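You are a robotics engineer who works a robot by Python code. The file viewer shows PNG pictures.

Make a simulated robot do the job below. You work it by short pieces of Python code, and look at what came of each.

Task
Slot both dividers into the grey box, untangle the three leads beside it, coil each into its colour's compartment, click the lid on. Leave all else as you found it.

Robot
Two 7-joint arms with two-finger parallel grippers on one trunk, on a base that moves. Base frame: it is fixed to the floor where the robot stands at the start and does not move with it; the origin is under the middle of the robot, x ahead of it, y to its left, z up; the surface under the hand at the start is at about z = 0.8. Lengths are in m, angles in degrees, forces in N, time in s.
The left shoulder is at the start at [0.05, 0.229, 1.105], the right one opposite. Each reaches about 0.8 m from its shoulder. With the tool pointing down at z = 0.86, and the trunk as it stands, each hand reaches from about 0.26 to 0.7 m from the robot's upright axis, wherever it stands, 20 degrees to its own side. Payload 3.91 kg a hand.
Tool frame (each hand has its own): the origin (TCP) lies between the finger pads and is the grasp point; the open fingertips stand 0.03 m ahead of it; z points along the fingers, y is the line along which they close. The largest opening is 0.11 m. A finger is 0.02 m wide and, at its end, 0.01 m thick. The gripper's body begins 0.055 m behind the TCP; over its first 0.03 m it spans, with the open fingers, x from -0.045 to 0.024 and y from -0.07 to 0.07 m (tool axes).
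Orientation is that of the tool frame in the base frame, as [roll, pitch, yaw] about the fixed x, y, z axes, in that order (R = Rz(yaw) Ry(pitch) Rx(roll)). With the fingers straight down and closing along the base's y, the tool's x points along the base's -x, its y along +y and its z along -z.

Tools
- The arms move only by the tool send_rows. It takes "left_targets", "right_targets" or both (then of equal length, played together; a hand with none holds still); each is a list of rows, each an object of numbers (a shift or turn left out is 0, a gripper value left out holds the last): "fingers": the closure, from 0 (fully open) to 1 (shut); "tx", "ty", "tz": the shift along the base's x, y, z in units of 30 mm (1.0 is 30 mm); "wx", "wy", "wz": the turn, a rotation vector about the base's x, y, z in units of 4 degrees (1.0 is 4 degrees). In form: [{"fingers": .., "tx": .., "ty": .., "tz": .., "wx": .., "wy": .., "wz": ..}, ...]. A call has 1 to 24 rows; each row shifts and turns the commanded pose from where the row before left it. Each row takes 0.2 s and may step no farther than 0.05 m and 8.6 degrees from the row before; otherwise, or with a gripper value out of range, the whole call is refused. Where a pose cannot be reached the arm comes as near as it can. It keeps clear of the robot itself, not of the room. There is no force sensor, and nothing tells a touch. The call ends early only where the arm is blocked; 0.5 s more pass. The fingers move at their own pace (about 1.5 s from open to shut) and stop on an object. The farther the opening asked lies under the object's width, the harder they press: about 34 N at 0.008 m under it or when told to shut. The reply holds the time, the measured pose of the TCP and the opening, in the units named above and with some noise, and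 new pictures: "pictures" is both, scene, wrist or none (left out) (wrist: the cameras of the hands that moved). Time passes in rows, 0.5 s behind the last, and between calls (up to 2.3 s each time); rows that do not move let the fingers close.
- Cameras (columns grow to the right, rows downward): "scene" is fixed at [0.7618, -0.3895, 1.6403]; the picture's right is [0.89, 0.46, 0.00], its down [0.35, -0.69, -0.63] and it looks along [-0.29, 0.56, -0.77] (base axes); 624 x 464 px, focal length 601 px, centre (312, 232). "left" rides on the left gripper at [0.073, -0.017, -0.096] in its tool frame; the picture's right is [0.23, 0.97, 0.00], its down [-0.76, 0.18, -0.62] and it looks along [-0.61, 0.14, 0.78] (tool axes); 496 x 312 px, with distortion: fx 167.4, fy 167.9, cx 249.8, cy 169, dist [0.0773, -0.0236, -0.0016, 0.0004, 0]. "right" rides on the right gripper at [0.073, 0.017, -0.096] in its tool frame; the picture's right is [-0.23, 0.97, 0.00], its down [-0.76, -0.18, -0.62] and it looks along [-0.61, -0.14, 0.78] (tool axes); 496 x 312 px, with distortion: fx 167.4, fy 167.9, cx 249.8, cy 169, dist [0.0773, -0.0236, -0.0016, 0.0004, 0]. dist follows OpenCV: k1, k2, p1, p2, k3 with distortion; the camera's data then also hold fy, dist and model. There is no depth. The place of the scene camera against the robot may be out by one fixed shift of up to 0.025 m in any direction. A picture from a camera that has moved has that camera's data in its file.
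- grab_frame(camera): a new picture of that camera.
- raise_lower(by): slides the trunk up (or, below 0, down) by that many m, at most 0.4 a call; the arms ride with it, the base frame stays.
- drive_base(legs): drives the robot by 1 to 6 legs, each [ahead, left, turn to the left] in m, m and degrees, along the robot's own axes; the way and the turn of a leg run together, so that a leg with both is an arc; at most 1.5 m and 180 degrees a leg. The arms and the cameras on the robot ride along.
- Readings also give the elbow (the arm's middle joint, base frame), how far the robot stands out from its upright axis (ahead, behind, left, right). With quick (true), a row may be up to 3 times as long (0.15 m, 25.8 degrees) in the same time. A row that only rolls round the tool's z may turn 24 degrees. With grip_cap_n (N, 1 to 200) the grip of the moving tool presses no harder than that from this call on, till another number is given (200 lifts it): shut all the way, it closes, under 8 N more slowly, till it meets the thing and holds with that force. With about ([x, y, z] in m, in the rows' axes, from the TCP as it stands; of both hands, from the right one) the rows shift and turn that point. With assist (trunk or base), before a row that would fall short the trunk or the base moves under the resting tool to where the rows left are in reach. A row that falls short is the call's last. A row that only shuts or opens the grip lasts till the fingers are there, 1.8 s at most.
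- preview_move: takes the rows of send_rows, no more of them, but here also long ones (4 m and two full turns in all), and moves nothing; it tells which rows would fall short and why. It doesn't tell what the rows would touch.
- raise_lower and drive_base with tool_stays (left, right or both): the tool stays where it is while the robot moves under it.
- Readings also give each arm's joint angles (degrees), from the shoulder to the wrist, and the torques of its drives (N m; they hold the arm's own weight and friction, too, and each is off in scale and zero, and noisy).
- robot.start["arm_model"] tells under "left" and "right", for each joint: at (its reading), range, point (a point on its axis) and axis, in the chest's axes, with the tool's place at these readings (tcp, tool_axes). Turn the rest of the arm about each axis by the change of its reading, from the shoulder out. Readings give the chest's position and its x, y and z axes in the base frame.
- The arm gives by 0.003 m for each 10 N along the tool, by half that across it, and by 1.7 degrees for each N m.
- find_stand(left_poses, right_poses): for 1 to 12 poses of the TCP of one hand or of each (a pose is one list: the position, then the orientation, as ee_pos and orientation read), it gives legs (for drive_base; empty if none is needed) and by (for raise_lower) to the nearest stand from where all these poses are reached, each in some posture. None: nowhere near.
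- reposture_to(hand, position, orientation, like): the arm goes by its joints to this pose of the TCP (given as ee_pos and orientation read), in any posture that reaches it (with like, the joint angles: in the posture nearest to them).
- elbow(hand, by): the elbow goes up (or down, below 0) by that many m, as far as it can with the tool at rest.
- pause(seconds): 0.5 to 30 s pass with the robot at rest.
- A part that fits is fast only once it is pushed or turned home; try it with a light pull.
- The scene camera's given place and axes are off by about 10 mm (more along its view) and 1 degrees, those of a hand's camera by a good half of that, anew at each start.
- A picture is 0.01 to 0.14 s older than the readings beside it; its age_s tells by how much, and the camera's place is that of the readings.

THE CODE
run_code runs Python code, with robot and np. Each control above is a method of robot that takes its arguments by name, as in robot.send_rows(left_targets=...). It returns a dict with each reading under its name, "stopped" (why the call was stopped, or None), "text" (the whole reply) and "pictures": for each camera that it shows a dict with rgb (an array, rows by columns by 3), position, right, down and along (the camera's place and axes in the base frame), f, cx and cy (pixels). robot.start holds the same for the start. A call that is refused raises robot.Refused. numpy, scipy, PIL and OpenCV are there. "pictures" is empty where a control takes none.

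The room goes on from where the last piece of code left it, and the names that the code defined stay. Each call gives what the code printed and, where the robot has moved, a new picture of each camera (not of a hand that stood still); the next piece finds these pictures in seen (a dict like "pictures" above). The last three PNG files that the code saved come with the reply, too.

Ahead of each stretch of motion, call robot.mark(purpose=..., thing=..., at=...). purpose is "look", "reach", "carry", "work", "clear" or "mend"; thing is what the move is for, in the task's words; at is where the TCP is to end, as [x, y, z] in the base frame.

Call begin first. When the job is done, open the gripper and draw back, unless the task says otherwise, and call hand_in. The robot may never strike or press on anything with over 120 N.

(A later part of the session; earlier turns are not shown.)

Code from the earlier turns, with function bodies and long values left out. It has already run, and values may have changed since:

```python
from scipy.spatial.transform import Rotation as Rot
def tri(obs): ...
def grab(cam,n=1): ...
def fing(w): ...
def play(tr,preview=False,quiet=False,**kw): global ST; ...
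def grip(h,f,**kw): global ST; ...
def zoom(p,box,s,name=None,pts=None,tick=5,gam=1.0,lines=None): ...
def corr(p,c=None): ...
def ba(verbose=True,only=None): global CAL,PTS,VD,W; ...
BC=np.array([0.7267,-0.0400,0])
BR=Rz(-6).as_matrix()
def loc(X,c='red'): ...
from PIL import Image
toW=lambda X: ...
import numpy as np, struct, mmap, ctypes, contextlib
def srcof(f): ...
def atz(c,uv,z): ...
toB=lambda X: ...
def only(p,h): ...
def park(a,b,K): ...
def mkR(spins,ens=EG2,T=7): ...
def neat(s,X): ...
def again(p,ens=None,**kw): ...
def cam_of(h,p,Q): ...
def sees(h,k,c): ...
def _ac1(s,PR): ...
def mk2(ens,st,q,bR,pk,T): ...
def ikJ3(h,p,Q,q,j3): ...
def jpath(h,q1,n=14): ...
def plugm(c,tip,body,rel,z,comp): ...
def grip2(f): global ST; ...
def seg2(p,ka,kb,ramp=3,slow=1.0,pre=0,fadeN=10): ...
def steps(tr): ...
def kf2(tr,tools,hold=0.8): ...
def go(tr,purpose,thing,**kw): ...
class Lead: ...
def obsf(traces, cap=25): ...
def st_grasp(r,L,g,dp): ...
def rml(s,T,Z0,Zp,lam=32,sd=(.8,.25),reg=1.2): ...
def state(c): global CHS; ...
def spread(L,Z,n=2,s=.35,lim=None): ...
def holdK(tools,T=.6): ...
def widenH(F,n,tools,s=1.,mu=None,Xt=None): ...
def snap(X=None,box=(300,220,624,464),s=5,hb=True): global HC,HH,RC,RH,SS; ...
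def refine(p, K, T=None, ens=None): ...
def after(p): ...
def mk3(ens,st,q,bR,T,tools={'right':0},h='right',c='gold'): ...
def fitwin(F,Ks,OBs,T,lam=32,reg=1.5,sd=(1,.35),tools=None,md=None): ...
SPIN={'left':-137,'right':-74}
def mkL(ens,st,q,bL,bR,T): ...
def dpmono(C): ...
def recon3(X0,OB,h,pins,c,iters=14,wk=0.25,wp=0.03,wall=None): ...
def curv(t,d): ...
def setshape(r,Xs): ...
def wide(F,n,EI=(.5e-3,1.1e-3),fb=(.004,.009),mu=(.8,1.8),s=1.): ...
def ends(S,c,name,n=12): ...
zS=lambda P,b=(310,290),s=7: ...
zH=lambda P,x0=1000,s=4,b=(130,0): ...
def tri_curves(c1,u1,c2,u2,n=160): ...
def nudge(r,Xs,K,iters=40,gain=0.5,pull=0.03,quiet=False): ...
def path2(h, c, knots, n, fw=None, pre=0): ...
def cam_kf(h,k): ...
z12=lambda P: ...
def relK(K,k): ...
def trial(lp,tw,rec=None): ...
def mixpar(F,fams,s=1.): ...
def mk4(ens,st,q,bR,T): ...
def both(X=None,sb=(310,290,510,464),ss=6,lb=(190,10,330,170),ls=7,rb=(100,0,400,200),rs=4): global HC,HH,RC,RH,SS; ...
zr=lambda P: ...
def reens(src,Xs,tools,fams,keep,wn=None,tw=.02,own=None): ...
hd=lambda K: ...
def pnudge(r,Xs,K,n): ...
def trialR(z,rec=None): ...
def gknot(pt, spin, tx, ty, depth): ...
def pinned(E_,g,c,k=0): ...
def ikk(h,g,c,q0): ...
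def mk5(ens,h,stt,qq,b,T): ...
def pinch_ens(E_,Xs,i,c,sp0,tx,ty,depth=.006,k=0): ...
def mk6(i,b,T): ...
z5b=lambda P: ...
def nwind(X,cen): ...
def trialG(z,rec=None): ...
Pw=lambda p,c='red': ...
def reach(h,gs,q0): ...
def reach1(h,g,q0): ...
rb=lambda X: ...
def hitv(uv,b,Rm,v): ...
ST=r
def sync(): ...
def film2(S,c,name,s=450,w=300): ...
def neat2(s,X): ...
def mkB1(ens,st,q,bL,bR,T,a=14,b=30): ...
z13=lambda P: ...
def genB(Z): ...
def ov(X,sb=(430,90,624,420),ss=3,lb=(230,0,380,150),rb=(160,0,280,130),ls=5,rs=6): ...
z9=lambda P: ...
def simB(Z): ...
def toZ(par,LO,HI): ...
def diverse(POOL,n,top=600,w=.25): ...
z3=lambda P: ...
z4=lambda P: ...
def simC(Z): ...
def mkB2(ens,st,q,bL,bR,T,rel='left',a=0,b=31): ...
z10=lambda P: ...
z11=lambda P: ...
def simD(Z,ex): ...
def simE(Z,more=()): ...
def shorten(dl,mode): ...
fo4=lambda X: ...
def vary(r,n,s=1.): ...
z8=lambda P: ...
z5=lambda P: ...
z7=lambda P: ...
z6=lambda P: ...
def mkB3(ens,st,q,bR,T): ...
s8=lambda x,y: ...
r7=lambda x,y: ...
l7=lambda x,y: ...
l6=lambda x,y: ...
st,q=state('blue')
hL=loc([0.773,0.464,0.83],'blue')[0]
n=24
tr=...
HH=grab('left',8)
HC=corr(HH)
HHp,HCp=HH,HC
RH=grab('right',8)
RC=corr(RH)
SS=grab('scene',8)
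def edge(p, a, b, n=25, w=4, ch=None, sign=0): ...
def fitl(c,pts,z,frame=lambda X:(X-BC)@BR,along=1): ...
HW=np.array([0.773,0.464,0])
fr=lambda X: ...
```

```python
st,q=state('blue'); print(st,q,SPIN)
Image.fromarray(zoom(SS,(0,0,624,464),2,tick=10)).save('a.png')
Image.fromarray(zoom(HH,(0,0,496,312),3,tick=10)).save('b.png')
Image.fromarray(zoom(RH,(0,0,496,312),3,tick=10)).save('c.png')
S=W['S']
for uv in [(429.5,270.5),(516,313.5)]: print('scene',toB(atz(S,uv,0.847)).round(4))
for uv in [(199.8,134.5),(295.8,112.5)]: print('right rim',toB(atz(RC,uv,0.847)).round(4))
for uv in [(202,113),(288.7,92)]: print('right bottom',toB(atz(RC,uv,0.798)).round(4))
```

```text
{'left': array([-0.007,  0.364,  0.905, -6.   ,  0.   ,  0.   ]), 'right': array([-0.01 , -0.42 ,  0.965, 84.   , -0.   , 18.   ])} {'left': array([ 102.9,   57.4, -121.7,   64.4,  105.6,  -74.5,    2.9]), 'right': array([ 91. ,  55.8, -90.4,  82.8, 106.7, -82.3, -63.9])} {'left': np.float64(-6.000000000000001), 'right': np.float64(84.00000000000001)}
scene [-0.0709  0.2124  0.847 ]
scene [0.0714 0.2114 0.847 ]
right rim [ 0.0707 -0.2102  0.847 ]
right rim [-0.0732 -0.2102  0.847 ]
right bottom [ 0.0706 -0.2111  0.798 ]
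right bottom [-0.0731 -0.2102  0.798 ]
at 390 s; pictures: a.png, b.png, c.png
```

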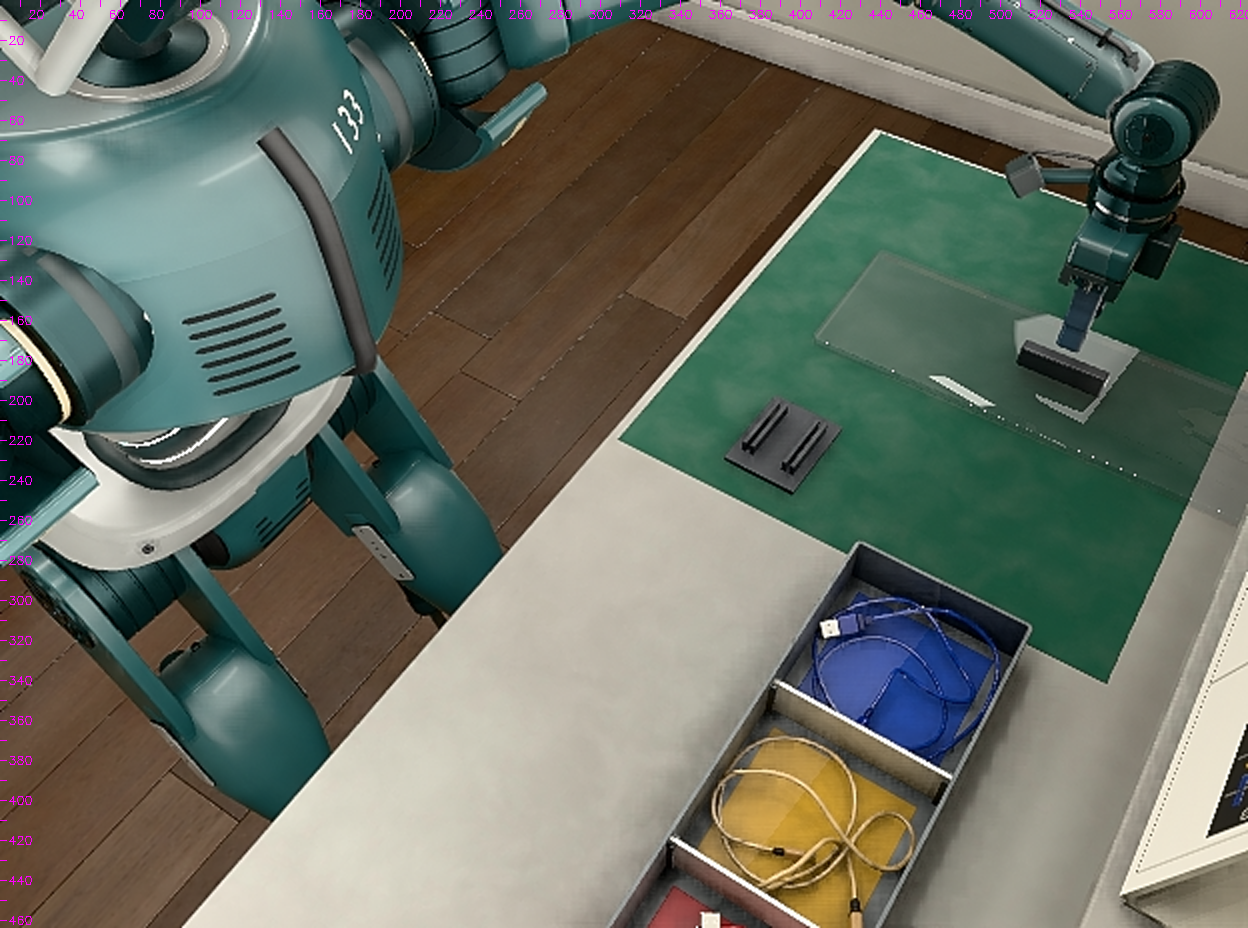

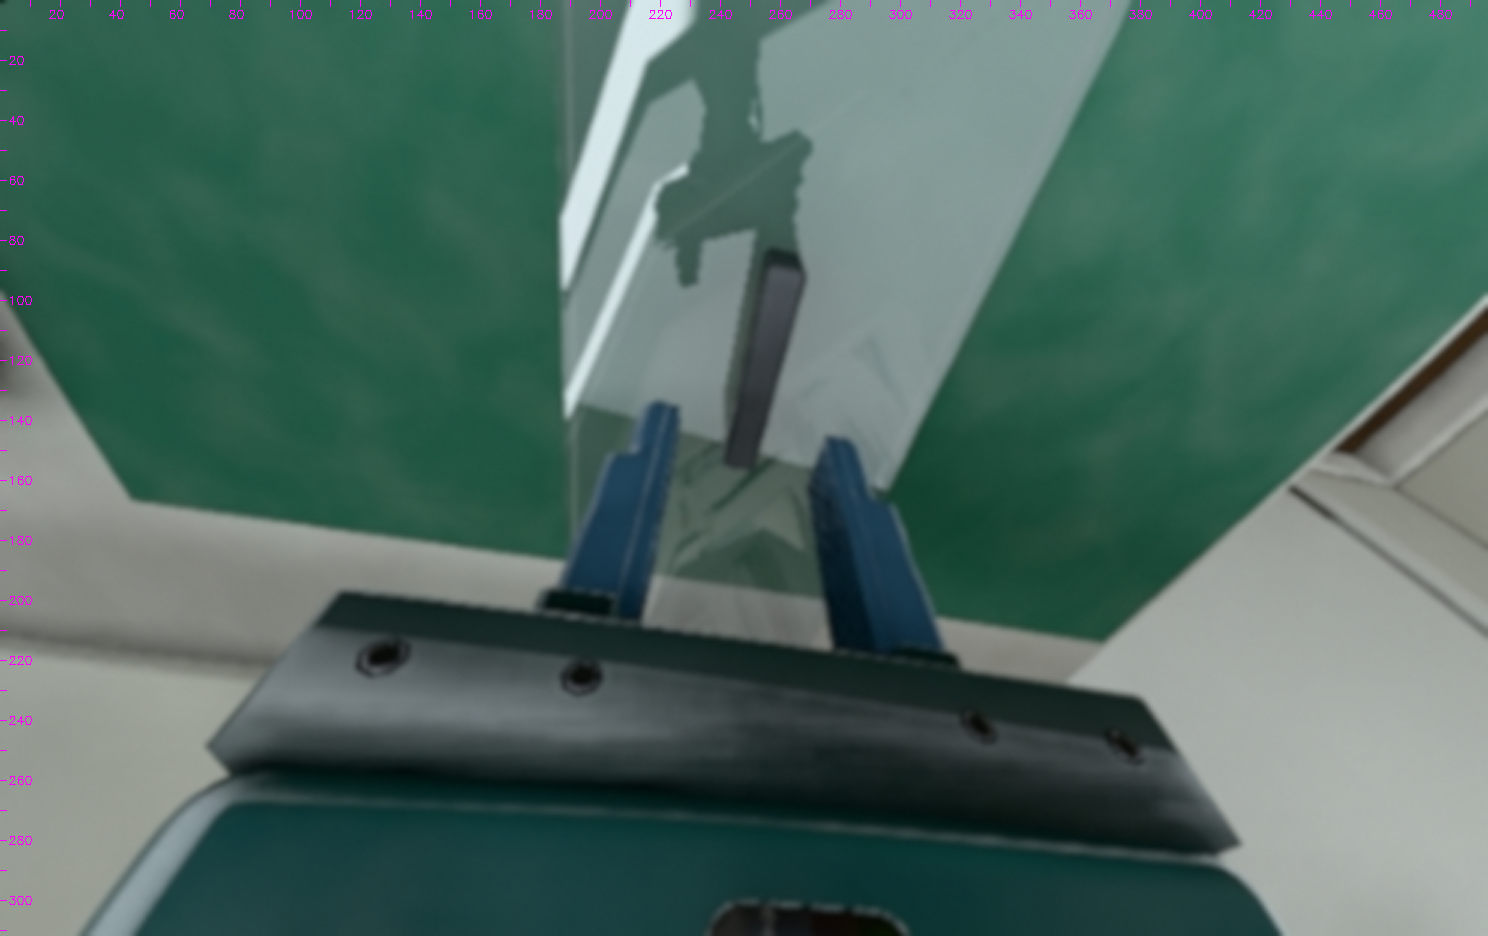

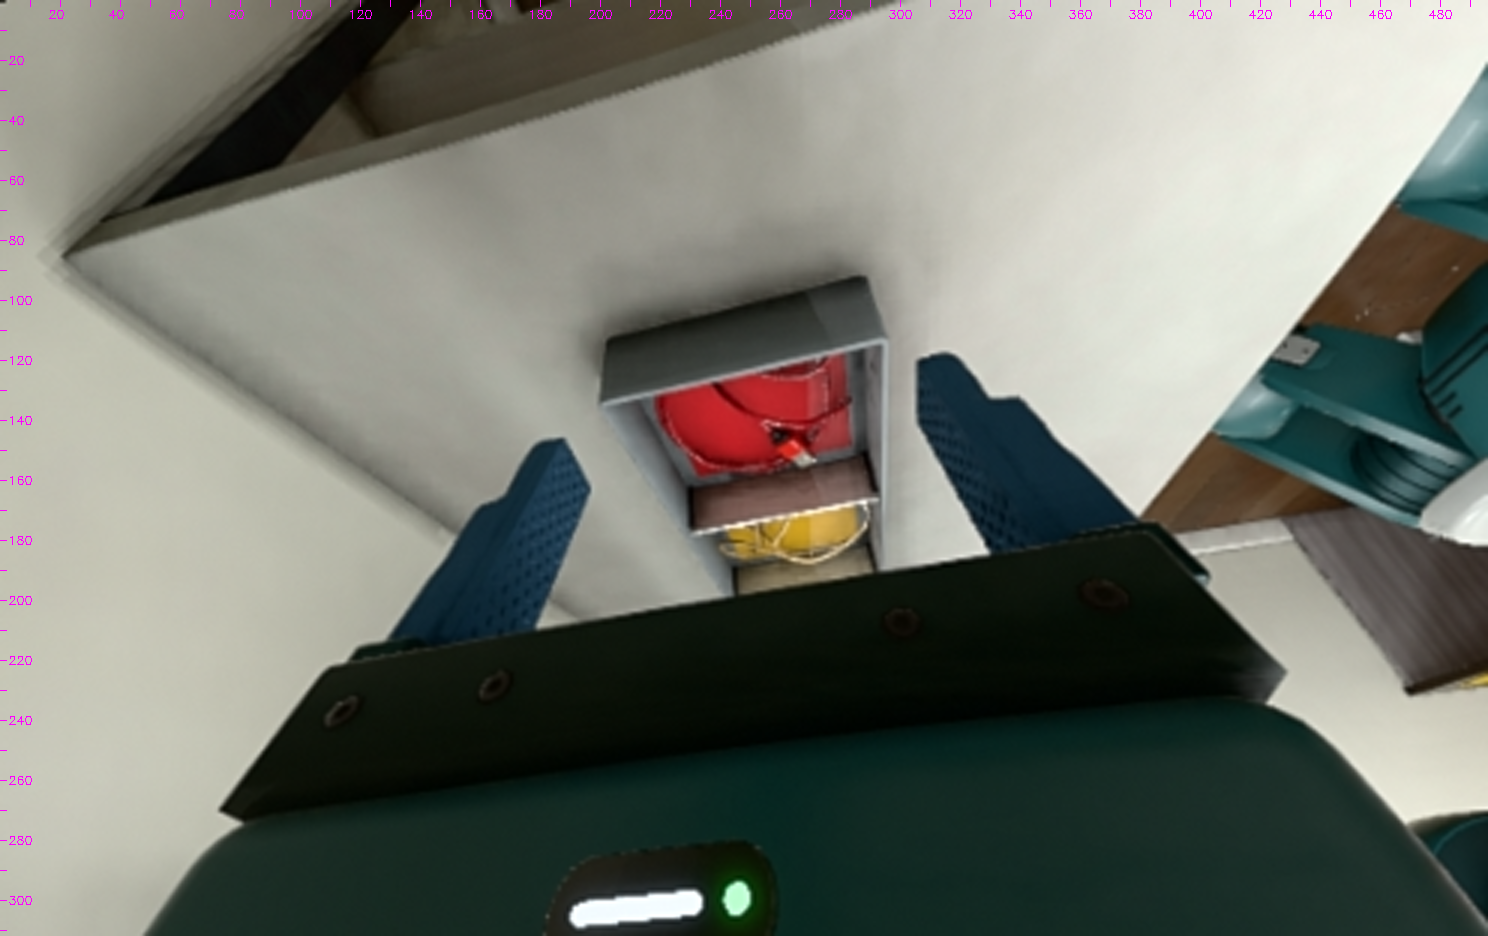

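```python
for uv in [(545,464),(600,320)]: print('table back',toB(atz(S,uv,0.798)).round(3))
tr=path2('left','blue',[[-0.0073,0.3685,0.872,-5.5,0,0],[-0.0075,0.3693,0.8425,-5.3,0,0]],6,fw=[0.036,0.03])
print(go(tr,'reach','lid'))
both(None,sb=(470,120,610,240),ss=8,lb=(180,20,340,200),ls=6)
```

```text
table back [0.189 0.045 0.798]
table back [0.186 0.307 0.798]
6 rows: every row is in reach
{'left': (np.float64(0.015), np.float64(0.2), 6)}
t 391.7 stopped None
left [0.7744, 0.4683, 0.8434] [179.9, -0.1, 174.4] open 0.0305 err mm [ 1.8 -0.6  0.9] deg [ 0.1  0.1 -0.3]
   J [93.3, 55.2, -120.2, 59.3, 106.5, -67.8, 0.8] T [13.36, -0.53, 4.94, -1.79, -0.06, 0.0, 0.04] elb [0.4923, 0.4793, 1.1438]
True
at 392 s; pictures: scene, left, a.png, b.png, c.png
```

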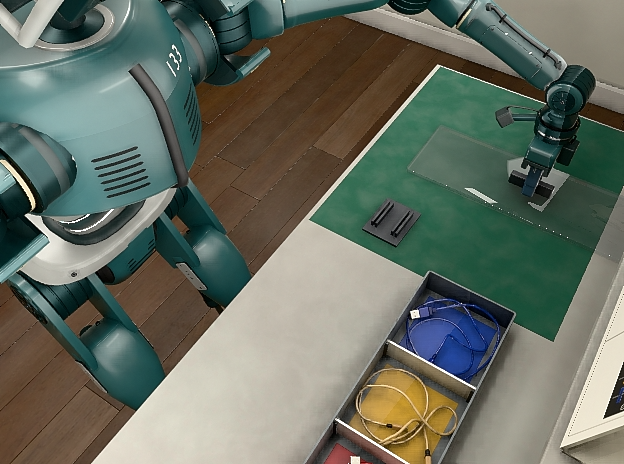

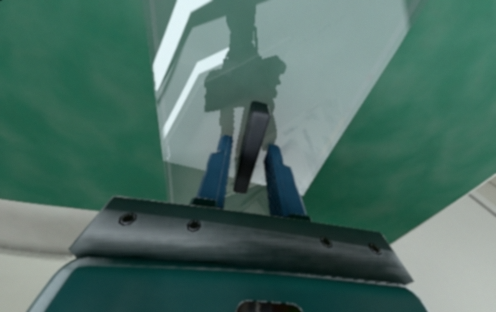

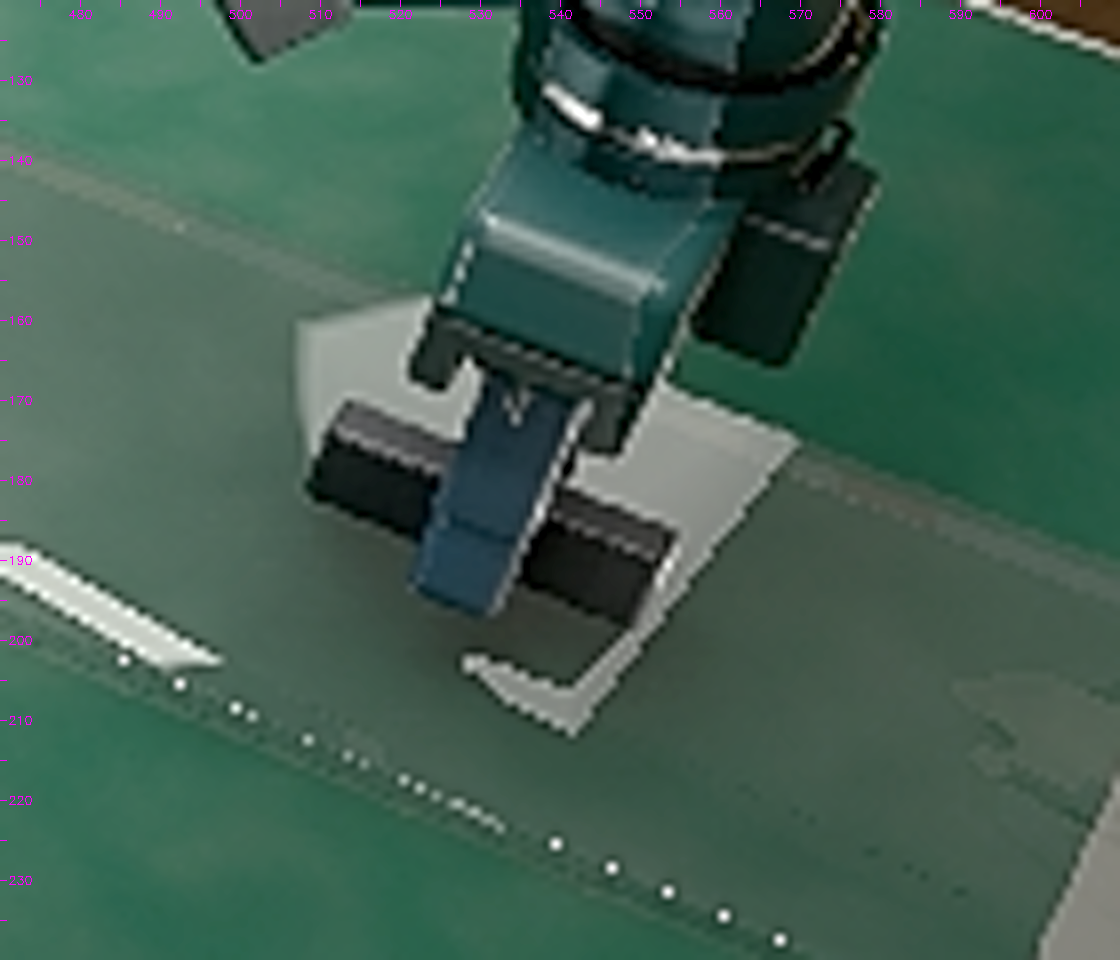

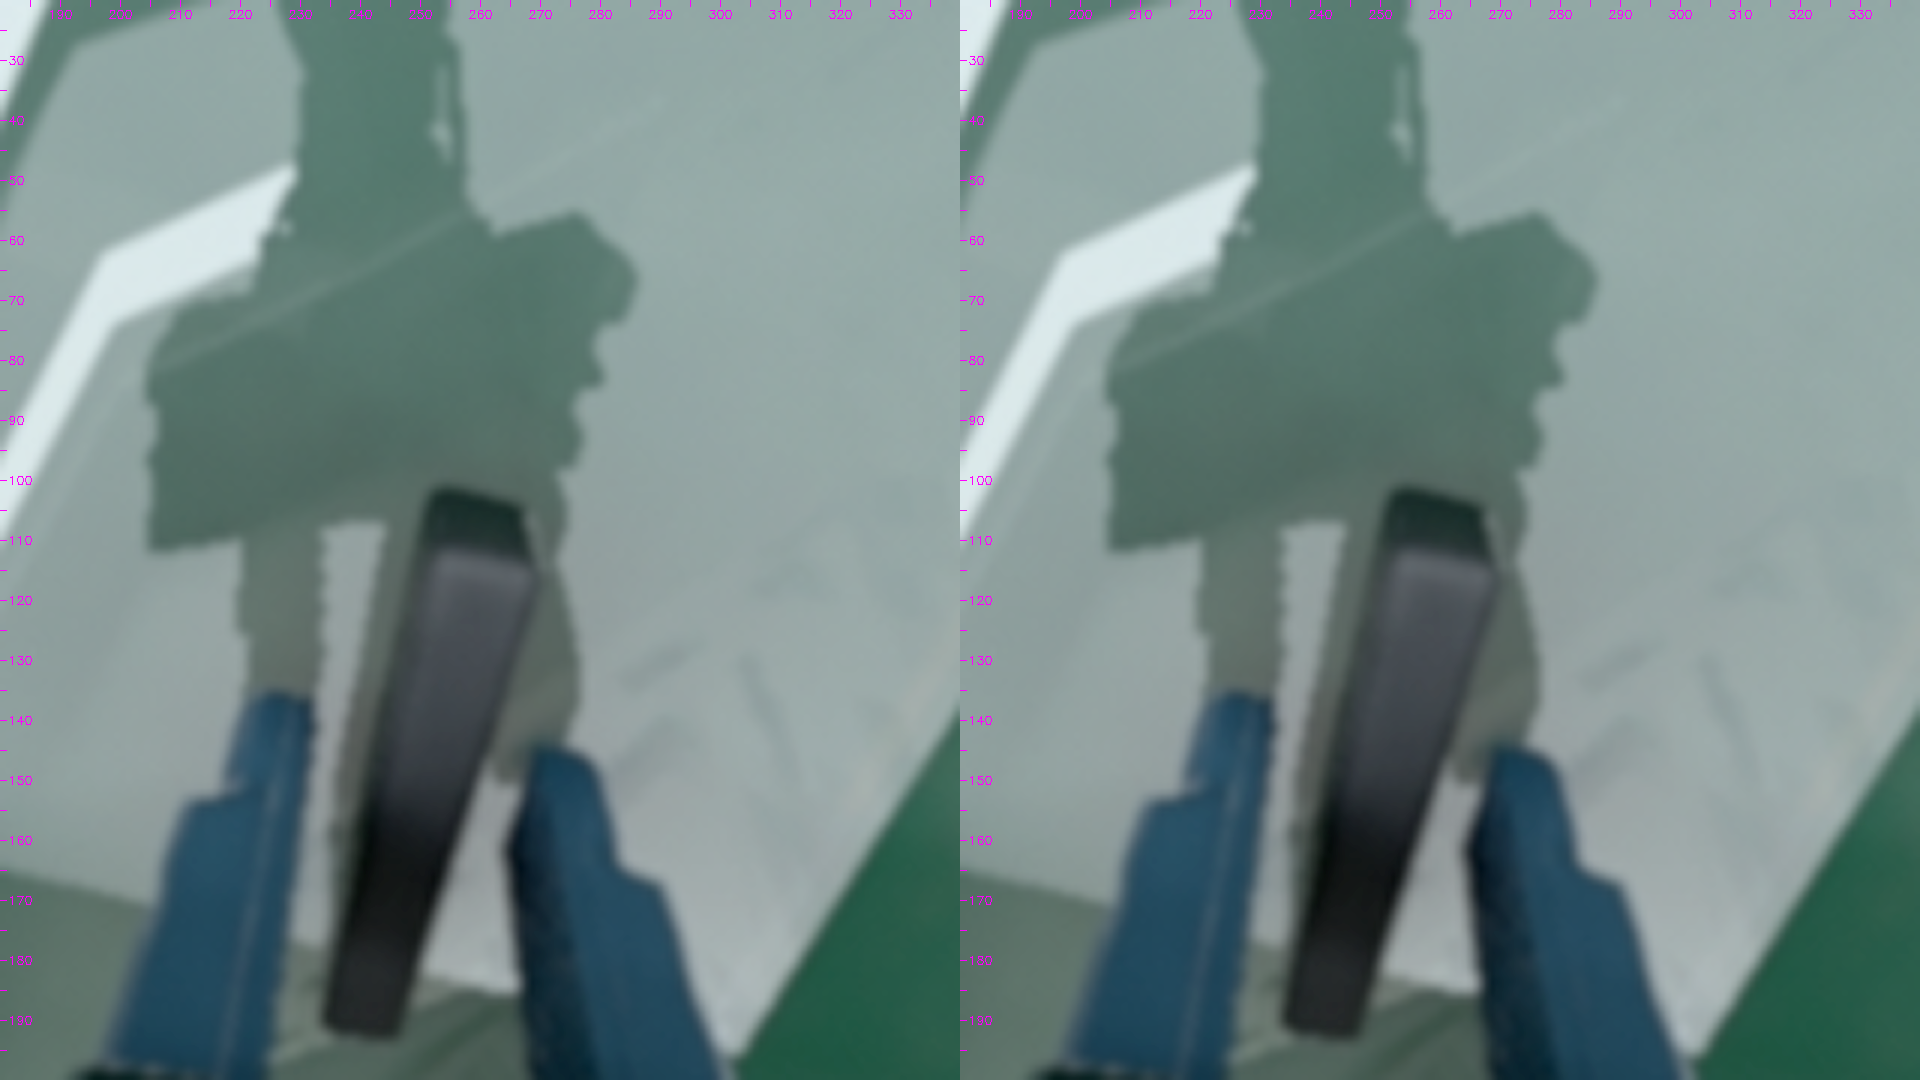

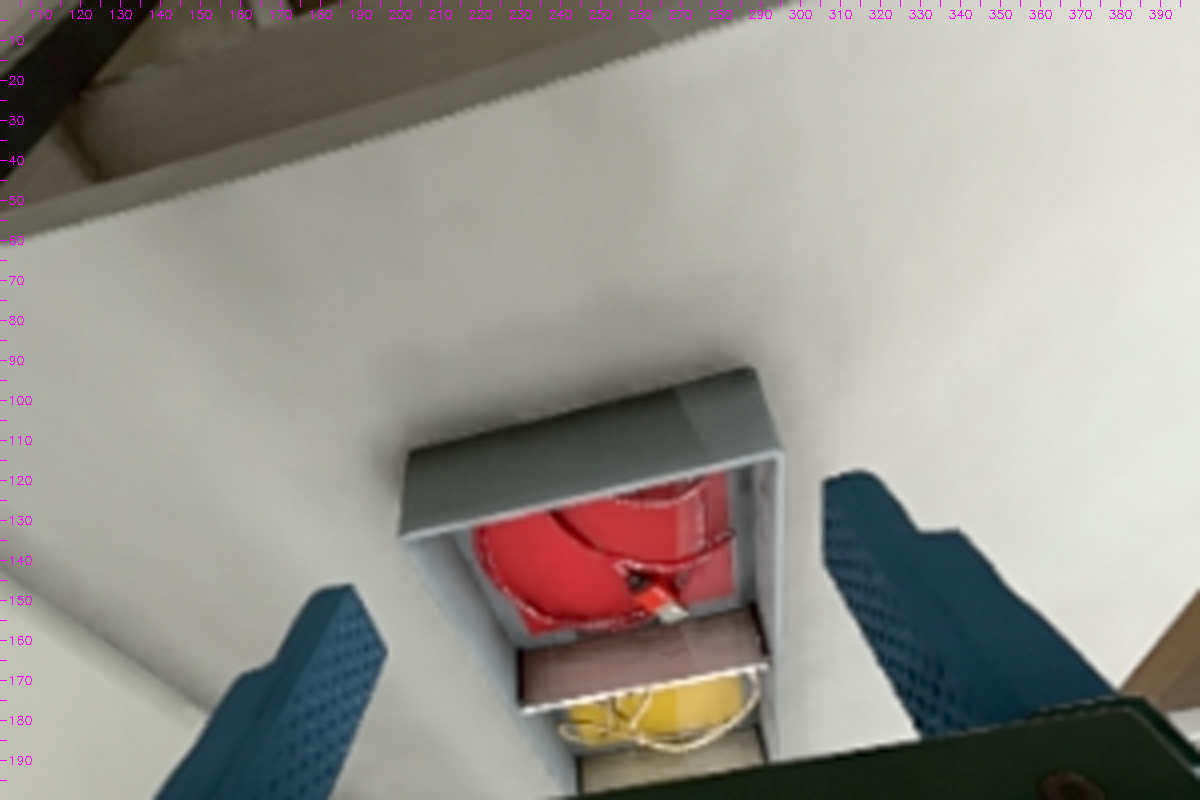

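```python
HHg,HCg,SSg=HH,HC,SS
tcp=np.array(ST['left_ee_pos']); Rt=Rot.from_euler('xyz',ST['left_orientation'],degrees=True).as_matrix()
for nm,a,b in [('near top L',(255.5,88),(251.5,111)),('near top R',(268.5,90.5),(269,114)),('near bot L',(255.5,82.5),(252,101)),('near bot R',(265.5,84.5),(267,104)),('far top L',(241.5,155),(233.5,191.5)),('far top R',(251.5,156.5),(246.5,193))]:
    X,res=tri([(HCp,a),(HCg,b)]); print(nm,X.round(4),((X-tcp)@Rt).round(4),np.round(res,4),'| z.832',((atz(HCg,b,0.832)-tcp)@Rt).round(4))
for uv in [(22,85),(100,143),(185,203)]: print('table back',toB(atz(RC,uv,0.798)).round(3))
for uv in [(513.5,170),(554.5,187),(510.5,174),(551.5,190.5)]: print('scene handle top',((atz(S,uv,0.832)-tcp)@Rt).round(4))
```

```text
near top L [0.7368 0.4652 0.8261] [ 0.037  -0.0068  0.0174] [0.0003 0.0003] | z.832 [ 0.0391 -0.007   0.0115]
near top R [0.738  0.478  0.8245] [0.0372 0.006  0.019 ] [0.0001 0.0001] | z.832 [0.0397 0.0044 0.0115]
near bot L [0.7363 0.4658 0.8068] [ 0.0377 -0.0063  0.0367] [0.0003 0.0003] | z.832 [ 0.0451 -0.0081  0.0115]
near bot R [0.7355 0.4763 0.8126] [0.0395 0.0041 0.0309] [0.0007 0.0007] | z.832 [0.0454 0.0014 0.0115]
far top L [0.8144 0.4583 0.8276] [-0.0408 -0.0061  0.0157] [0.0002 0.0002] | z.832 [-0.0361 -0.0063  0.0113]
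far top R [0.8155 0.4711 0.827 ] [-0.0407  0.0067  0.0163] [0.0001 0.0001] | z.832 [-0.0355  0.0058  0.0113]
table back [ 0.272 -0.307  0.798]
table back [ 0.276 -0.195  0.798]
table back [0.281 0.105 0.798]
scene handle top [0.0387 0.0017 0.0115]
scene handle top [-0.0386  0.0002  0.0113]
scene handle top [ 0.0396 -0.0111  0.0114]
scene handle top [-0.0369 -0.0111  0.0113]
at 392 s; pictures: none, as the robot has not moved
```

```python
robot.mark(purpose='reach',thing='lid',at=[0.774,0.468,0.843])
r=grip('left',1.0,grip_cap_n=200)
HH0=grab('left',4); HC0=corr(HH0); SS0=grab('scene',3); tcp0=np.array(ST['left_ee_pos']); ori0=np.array(ST['left_orientation'])
tr=path2('left','blue',[[-0.009,0.3693,0.88,-5.3,0,0],[-0.014,0.366,0.915,-5.3,0,0]],6)
print(go(tr,'carry','lid'))
both(None,sb=(390,80,624,290),ss=5,lb=(120,0,430,210),ls=3)
Image.fromarray(np.hstack([zoom(HH0,(120,0,430,210),3,tick=10),zoom(HH,(120,0,430,210),3,tick=10)])).save('b.png')
```

```text
t 392.7 stopped None
left [0.7745, 0.4682, 0.8435] [179.9, 0.0, 174.4] open 0.0133 err mm [ 1.9 -0.7  1. ] deg [ 0.1 -0.  -0.3]
   J [93.3, 55.2, -120.1, 59.3, 106.5, -67.8, 0.8] T [13.26, -0.22, 4.78, -1.68, -0.06, -0.06, 0.05] elb [0.4923, 0.4793, 1.1438]
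6 rows: every row is in reach
{'left': (np.float64(0.018), np.float64(0.0), 6)}
t 394.2 stopped None
left [0.7679, 0.4644, 0.9177] [179.9, 0.0, 174.4] open 0.0133 err mm [ 2.1 -1.9  2.7] deg [ 0.1 -0.  -0.3]
   J [103.3, 59.1, -119.7, 65.9, 103.9, -76.5, 3.8] T [13.17, -2.16, 5.98, -1.71, -0.02, -0.13, -0.02] elb [0.4781, 0.4928, 1.172]
True
at 394 s; pictures: scene, left, a.png, c.png, b.png
```

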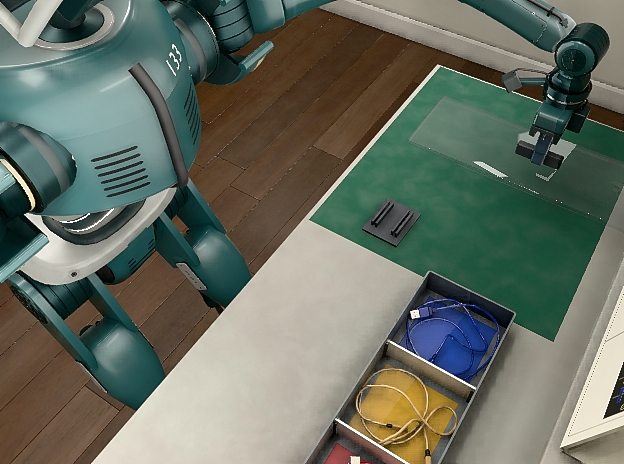

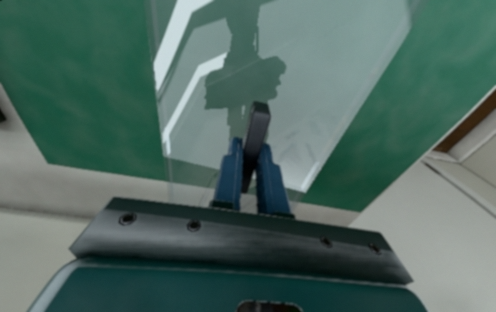

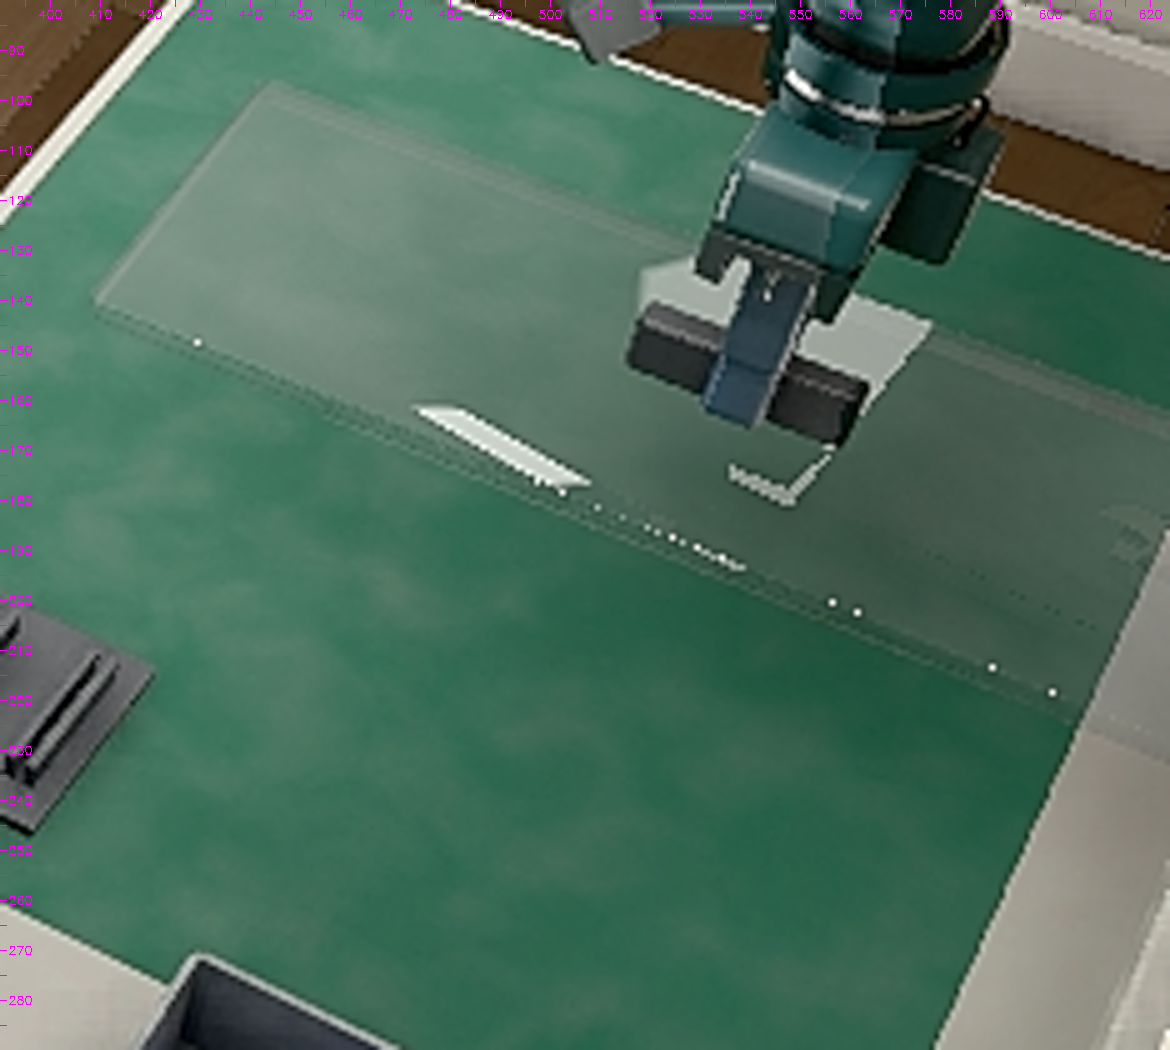

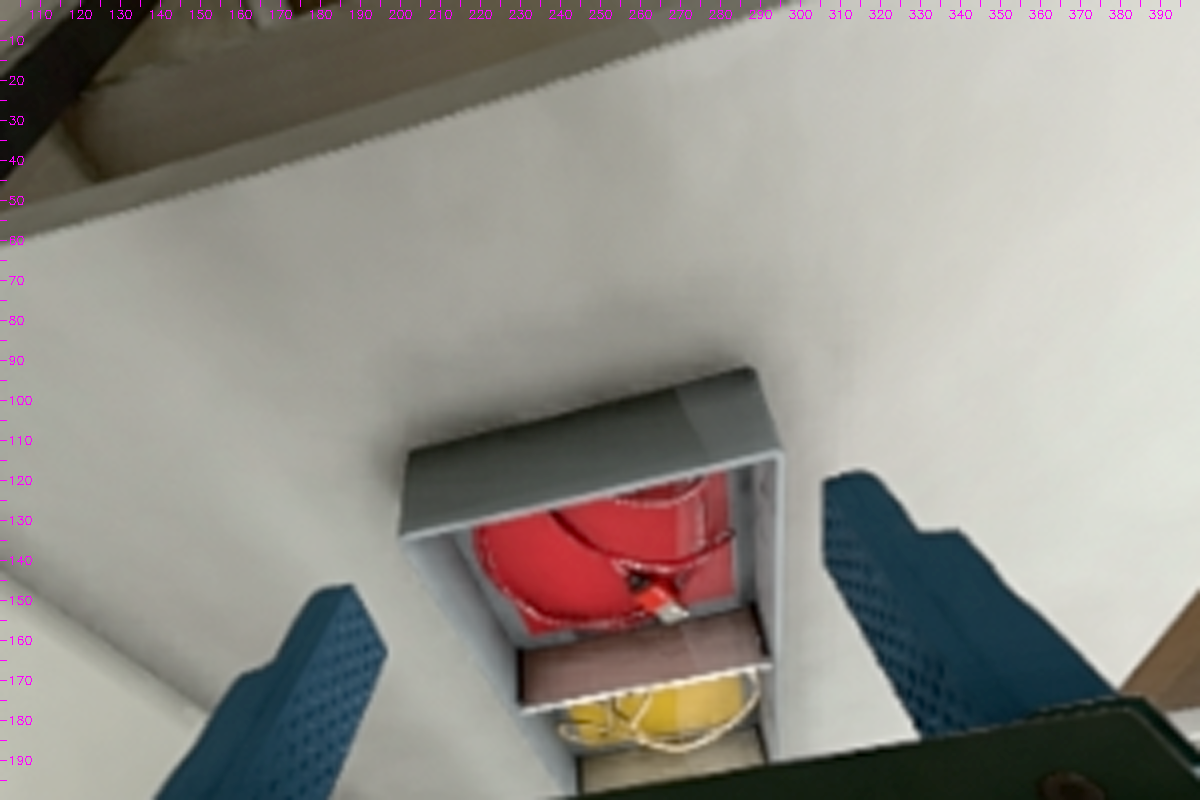

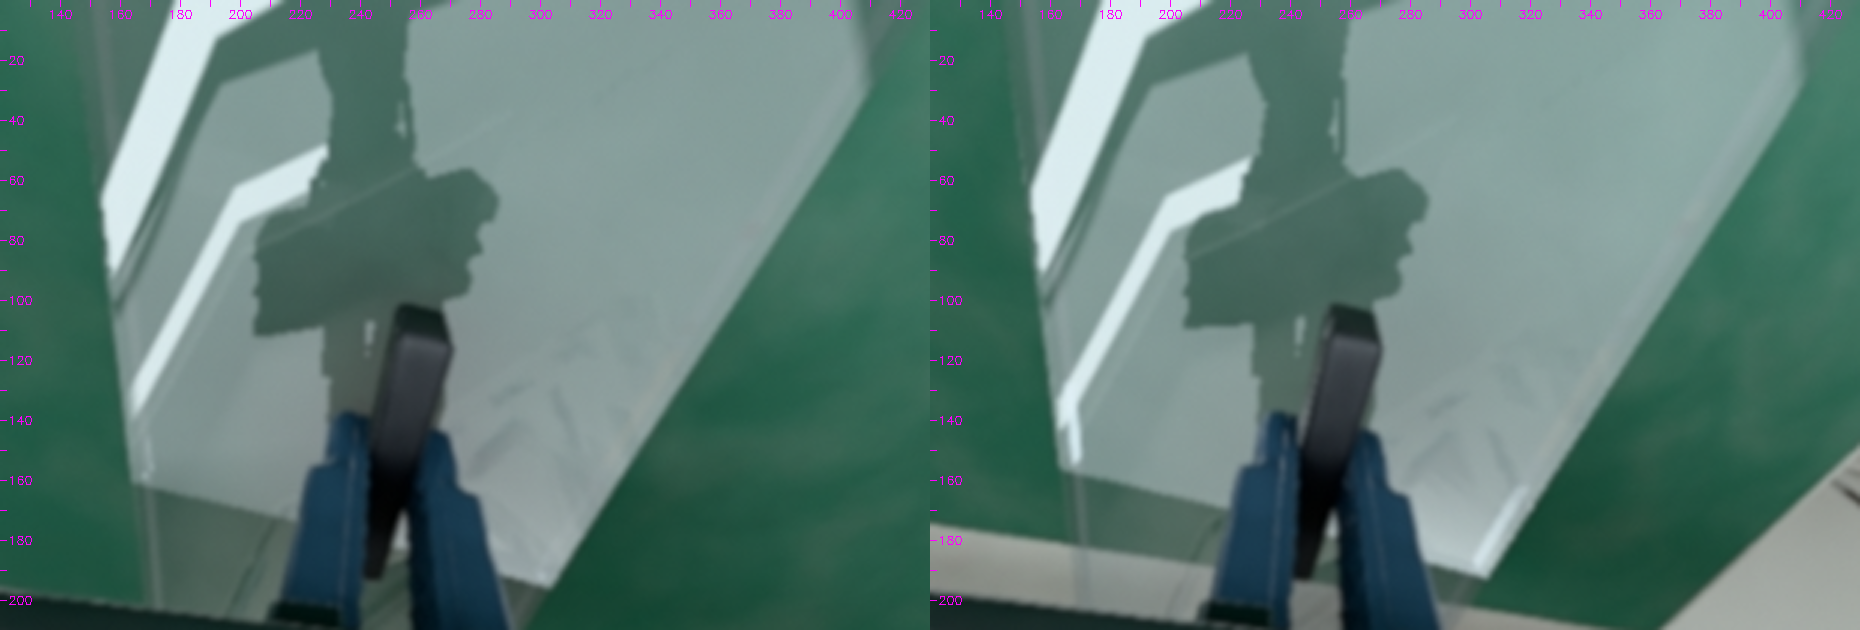

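```python
tcp=np.array(ST['left_ee_pos']); Rt=Rot.from_euler('xyz',ST['left_orientation'],degrees=True).as_matrix(); toT=lambda X:(X-tcp)@Rt
zl=tcp[2]-0.0335
e1=edge(HH,(147,10),(162.5,150),30,4,ch=[1,0,0],sign=0); e2=edge(HH,(408,36),(310,186),30,4,ch=[1,0,0])
for e in (e1,e2):
    f,sd,lo,hi=fitl(HC,e,zl,toT,0); print('left cam: y0 %.4f slope deg %.2f sd %.4f x %.3f..%.3f'%(f[1],np.degrees(f[0]),sd,lo,hi))
e3=edge(SS,(448,96.5),(525,127.5),30,2.5,ch=[1,0,0]); e3b=edge(SS,(580,147),(622,163),16,2.5,ch=[1,0,0]); e4=edge(SS,(412,135),(441,99),20,2.5,ch=[1,0,0])
f,sd,lo,hi=fitl(S,np.vstack([e3,e3b]),zl,toT,0); print('scene far edge: y0 %.4f slope deg %.2f sd %.4f x %.3f..%.3f'%(f[1],np.degrees(f[0]),sd,lo,hi))
f,sd,lo,hi=fitl(S,e4,zl,toT,1); print('scene end: x0 %.4f slope deg %.2f sd %.4f y %.3f..%.3f'%(f[1],np.degrees(f[0]),sd,lo,hi))
for uv in [(429.3,148.3),(502.5,178.3),(556.5,200.3),(561.3,202.3),(588.5,213.4),(600.5,218.3),(444,95.8),(408.8,140)]: print(uv,toT(atz(S,uv,zl)).round(4))
Image.fromarray(zoom(HH,(120,0,430,210),4,tick=10,pts=np.vstack([e1,e2]))).save('b.png')
Image.fromarray(zoom(SS,(390,80,624,240),6,tick=10,pts=np.vstack([e3,e3b,e4]))).save('a.png')
st,q=state('gold'); print(st)
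tr=path2('left','gold',[[-0.025,0.40,0.922,-24,0,0],[-0.025,0.24,0.922,-58,0,0],[-0.012,0.08,0.918,-87,0,0],[-0.001,0.001,0.908,-95.8,0,0]],22)
play(tr,True); print(steps(tr))
```

```text
left cam: y0 -0.0730 slope deg 2.69 sd 0.0010 x -0.020..0.071
left cam: y0 0.0755 slope deg -0.44 sd 0.0001 x -0.033..0.093
scene far edge: y0 0.0685 slope deg -0.22 sd 0.0028 x -0.127..0.203
scene end: x0 0.2109 slope deg 0.10 sd 0.0009 y -0.065..0.057
(429.3, 148.3) [ 0.1702 -0.0795  0.0334]
(502.5, 178.3) [ 0.0336 -0.08    0.0334]
(556.5, 200.3) [-0.0596 -0.0801  0.0334]
(561.3, 202.3) [-0.0676 -0.0802  0.0334]
(588.5, 213.4) [-0.1121 -0.0802  0.0334]
(600.5, 218.3) [-0.1314 -0.0803  0.0334]
(444, 95.8) [0.2104 0.0693 0.0336]
(408.8, 140) [ 0.2106 -0.0796  0.0334]
{'left': array([-0.014 ,  0.5076,  0.915 , -5.3   , -0.    ,  0.    ]), 'right': array([-0.01  , -0.2784,  0.965 , 84.    , -0.    , 18.    ])}
22 rows: every row is in reach
{'left': (np.float64(0.037), np.float64(7.7), 22)}
at 394 s; pictures: scene, b.png, a.png
```

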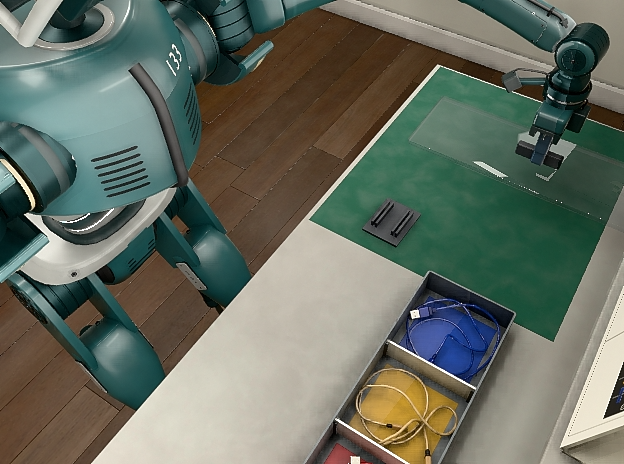

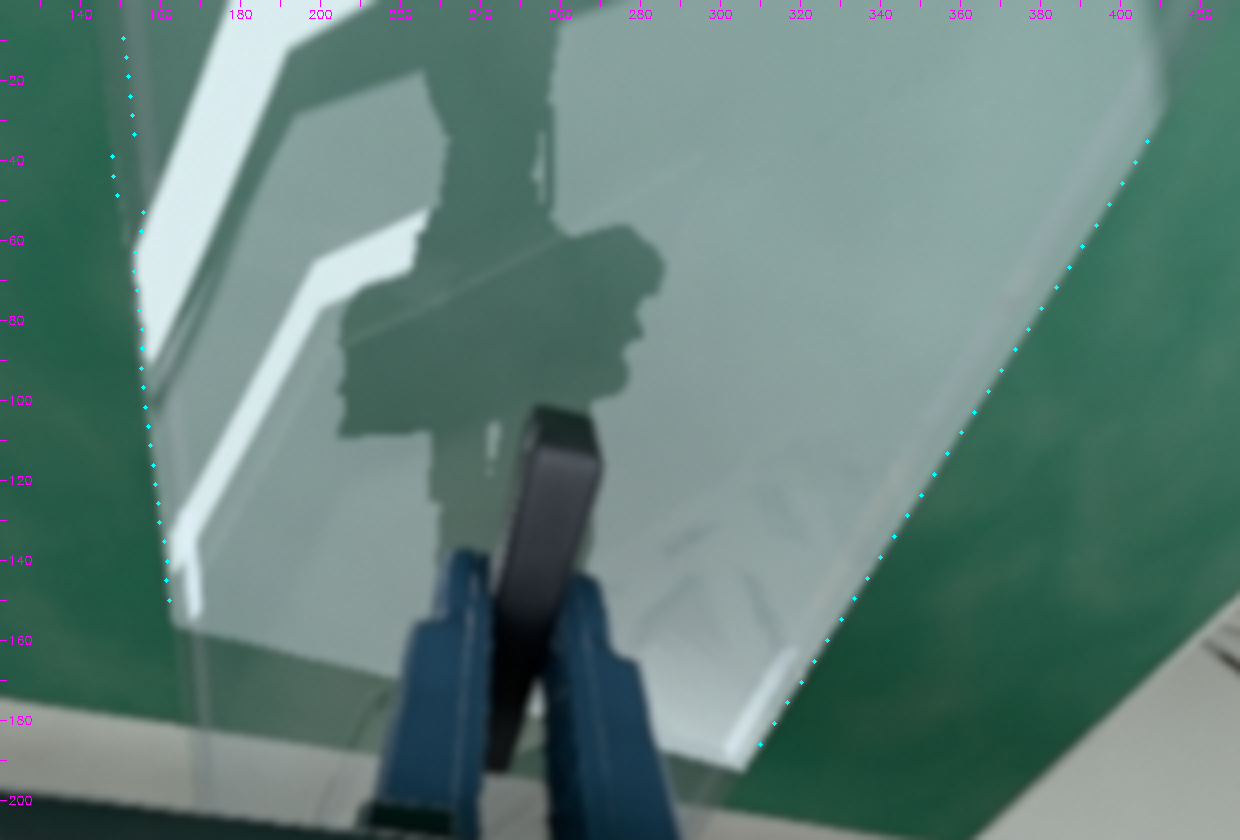

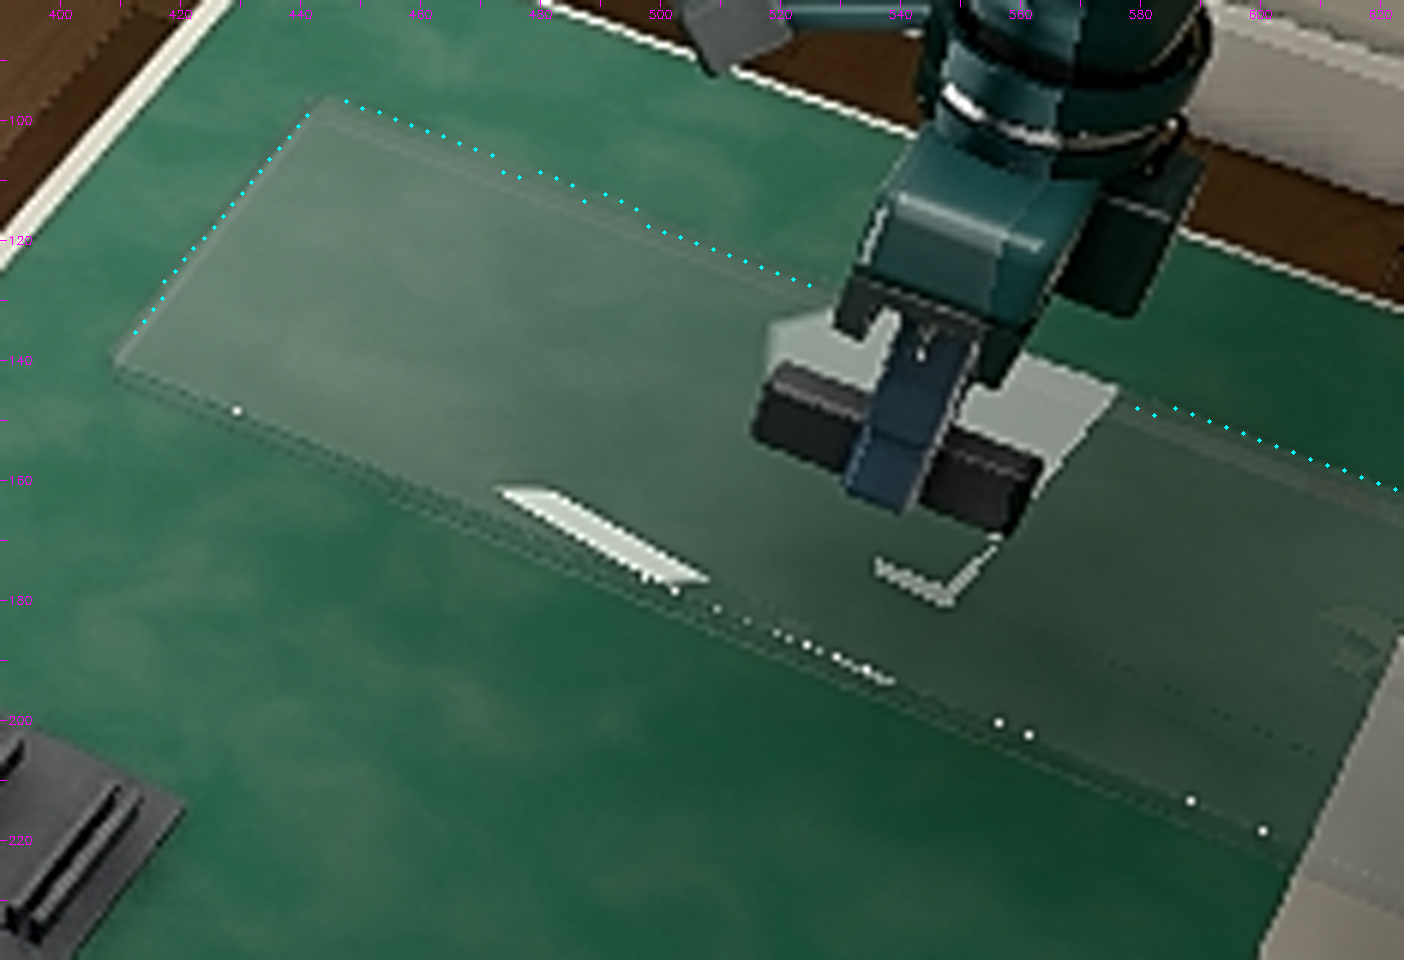

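```python
print(go(tr,'carry','lid'))
both(None,sb=(300,230,540,464),ss=5,lb=(120,0,430,210),ls=3,rb=(180,80,320,200),rs=9)
Image.fromarray(zoom(HH,(100,0,440,215),4,tick=10)).save('b.png')
```

```text
22 rows: every row is in reach
{'left': (np.float64(0.037), np.float64(7.7), 22)}
t 398.9 stopped None
left [0.727, -0.0403, 0.9088] [-179.8, 0.1, 84.4] open 0.0133 err mm [ 1.2 -1.4  0.8] deg [-0.1  0.2  0.2]
   J [96.5, 2.2, -109.2, 63.9, 104.8, -76.1, -30.9] T [17.2, 1.28, 5.61, -1.64, -0.14, 0.03, 0.05] elb [0.5849, 0.214, 1.166]
True
at 399 s; pictures: scene, left, a.png, c.png, b.png
```

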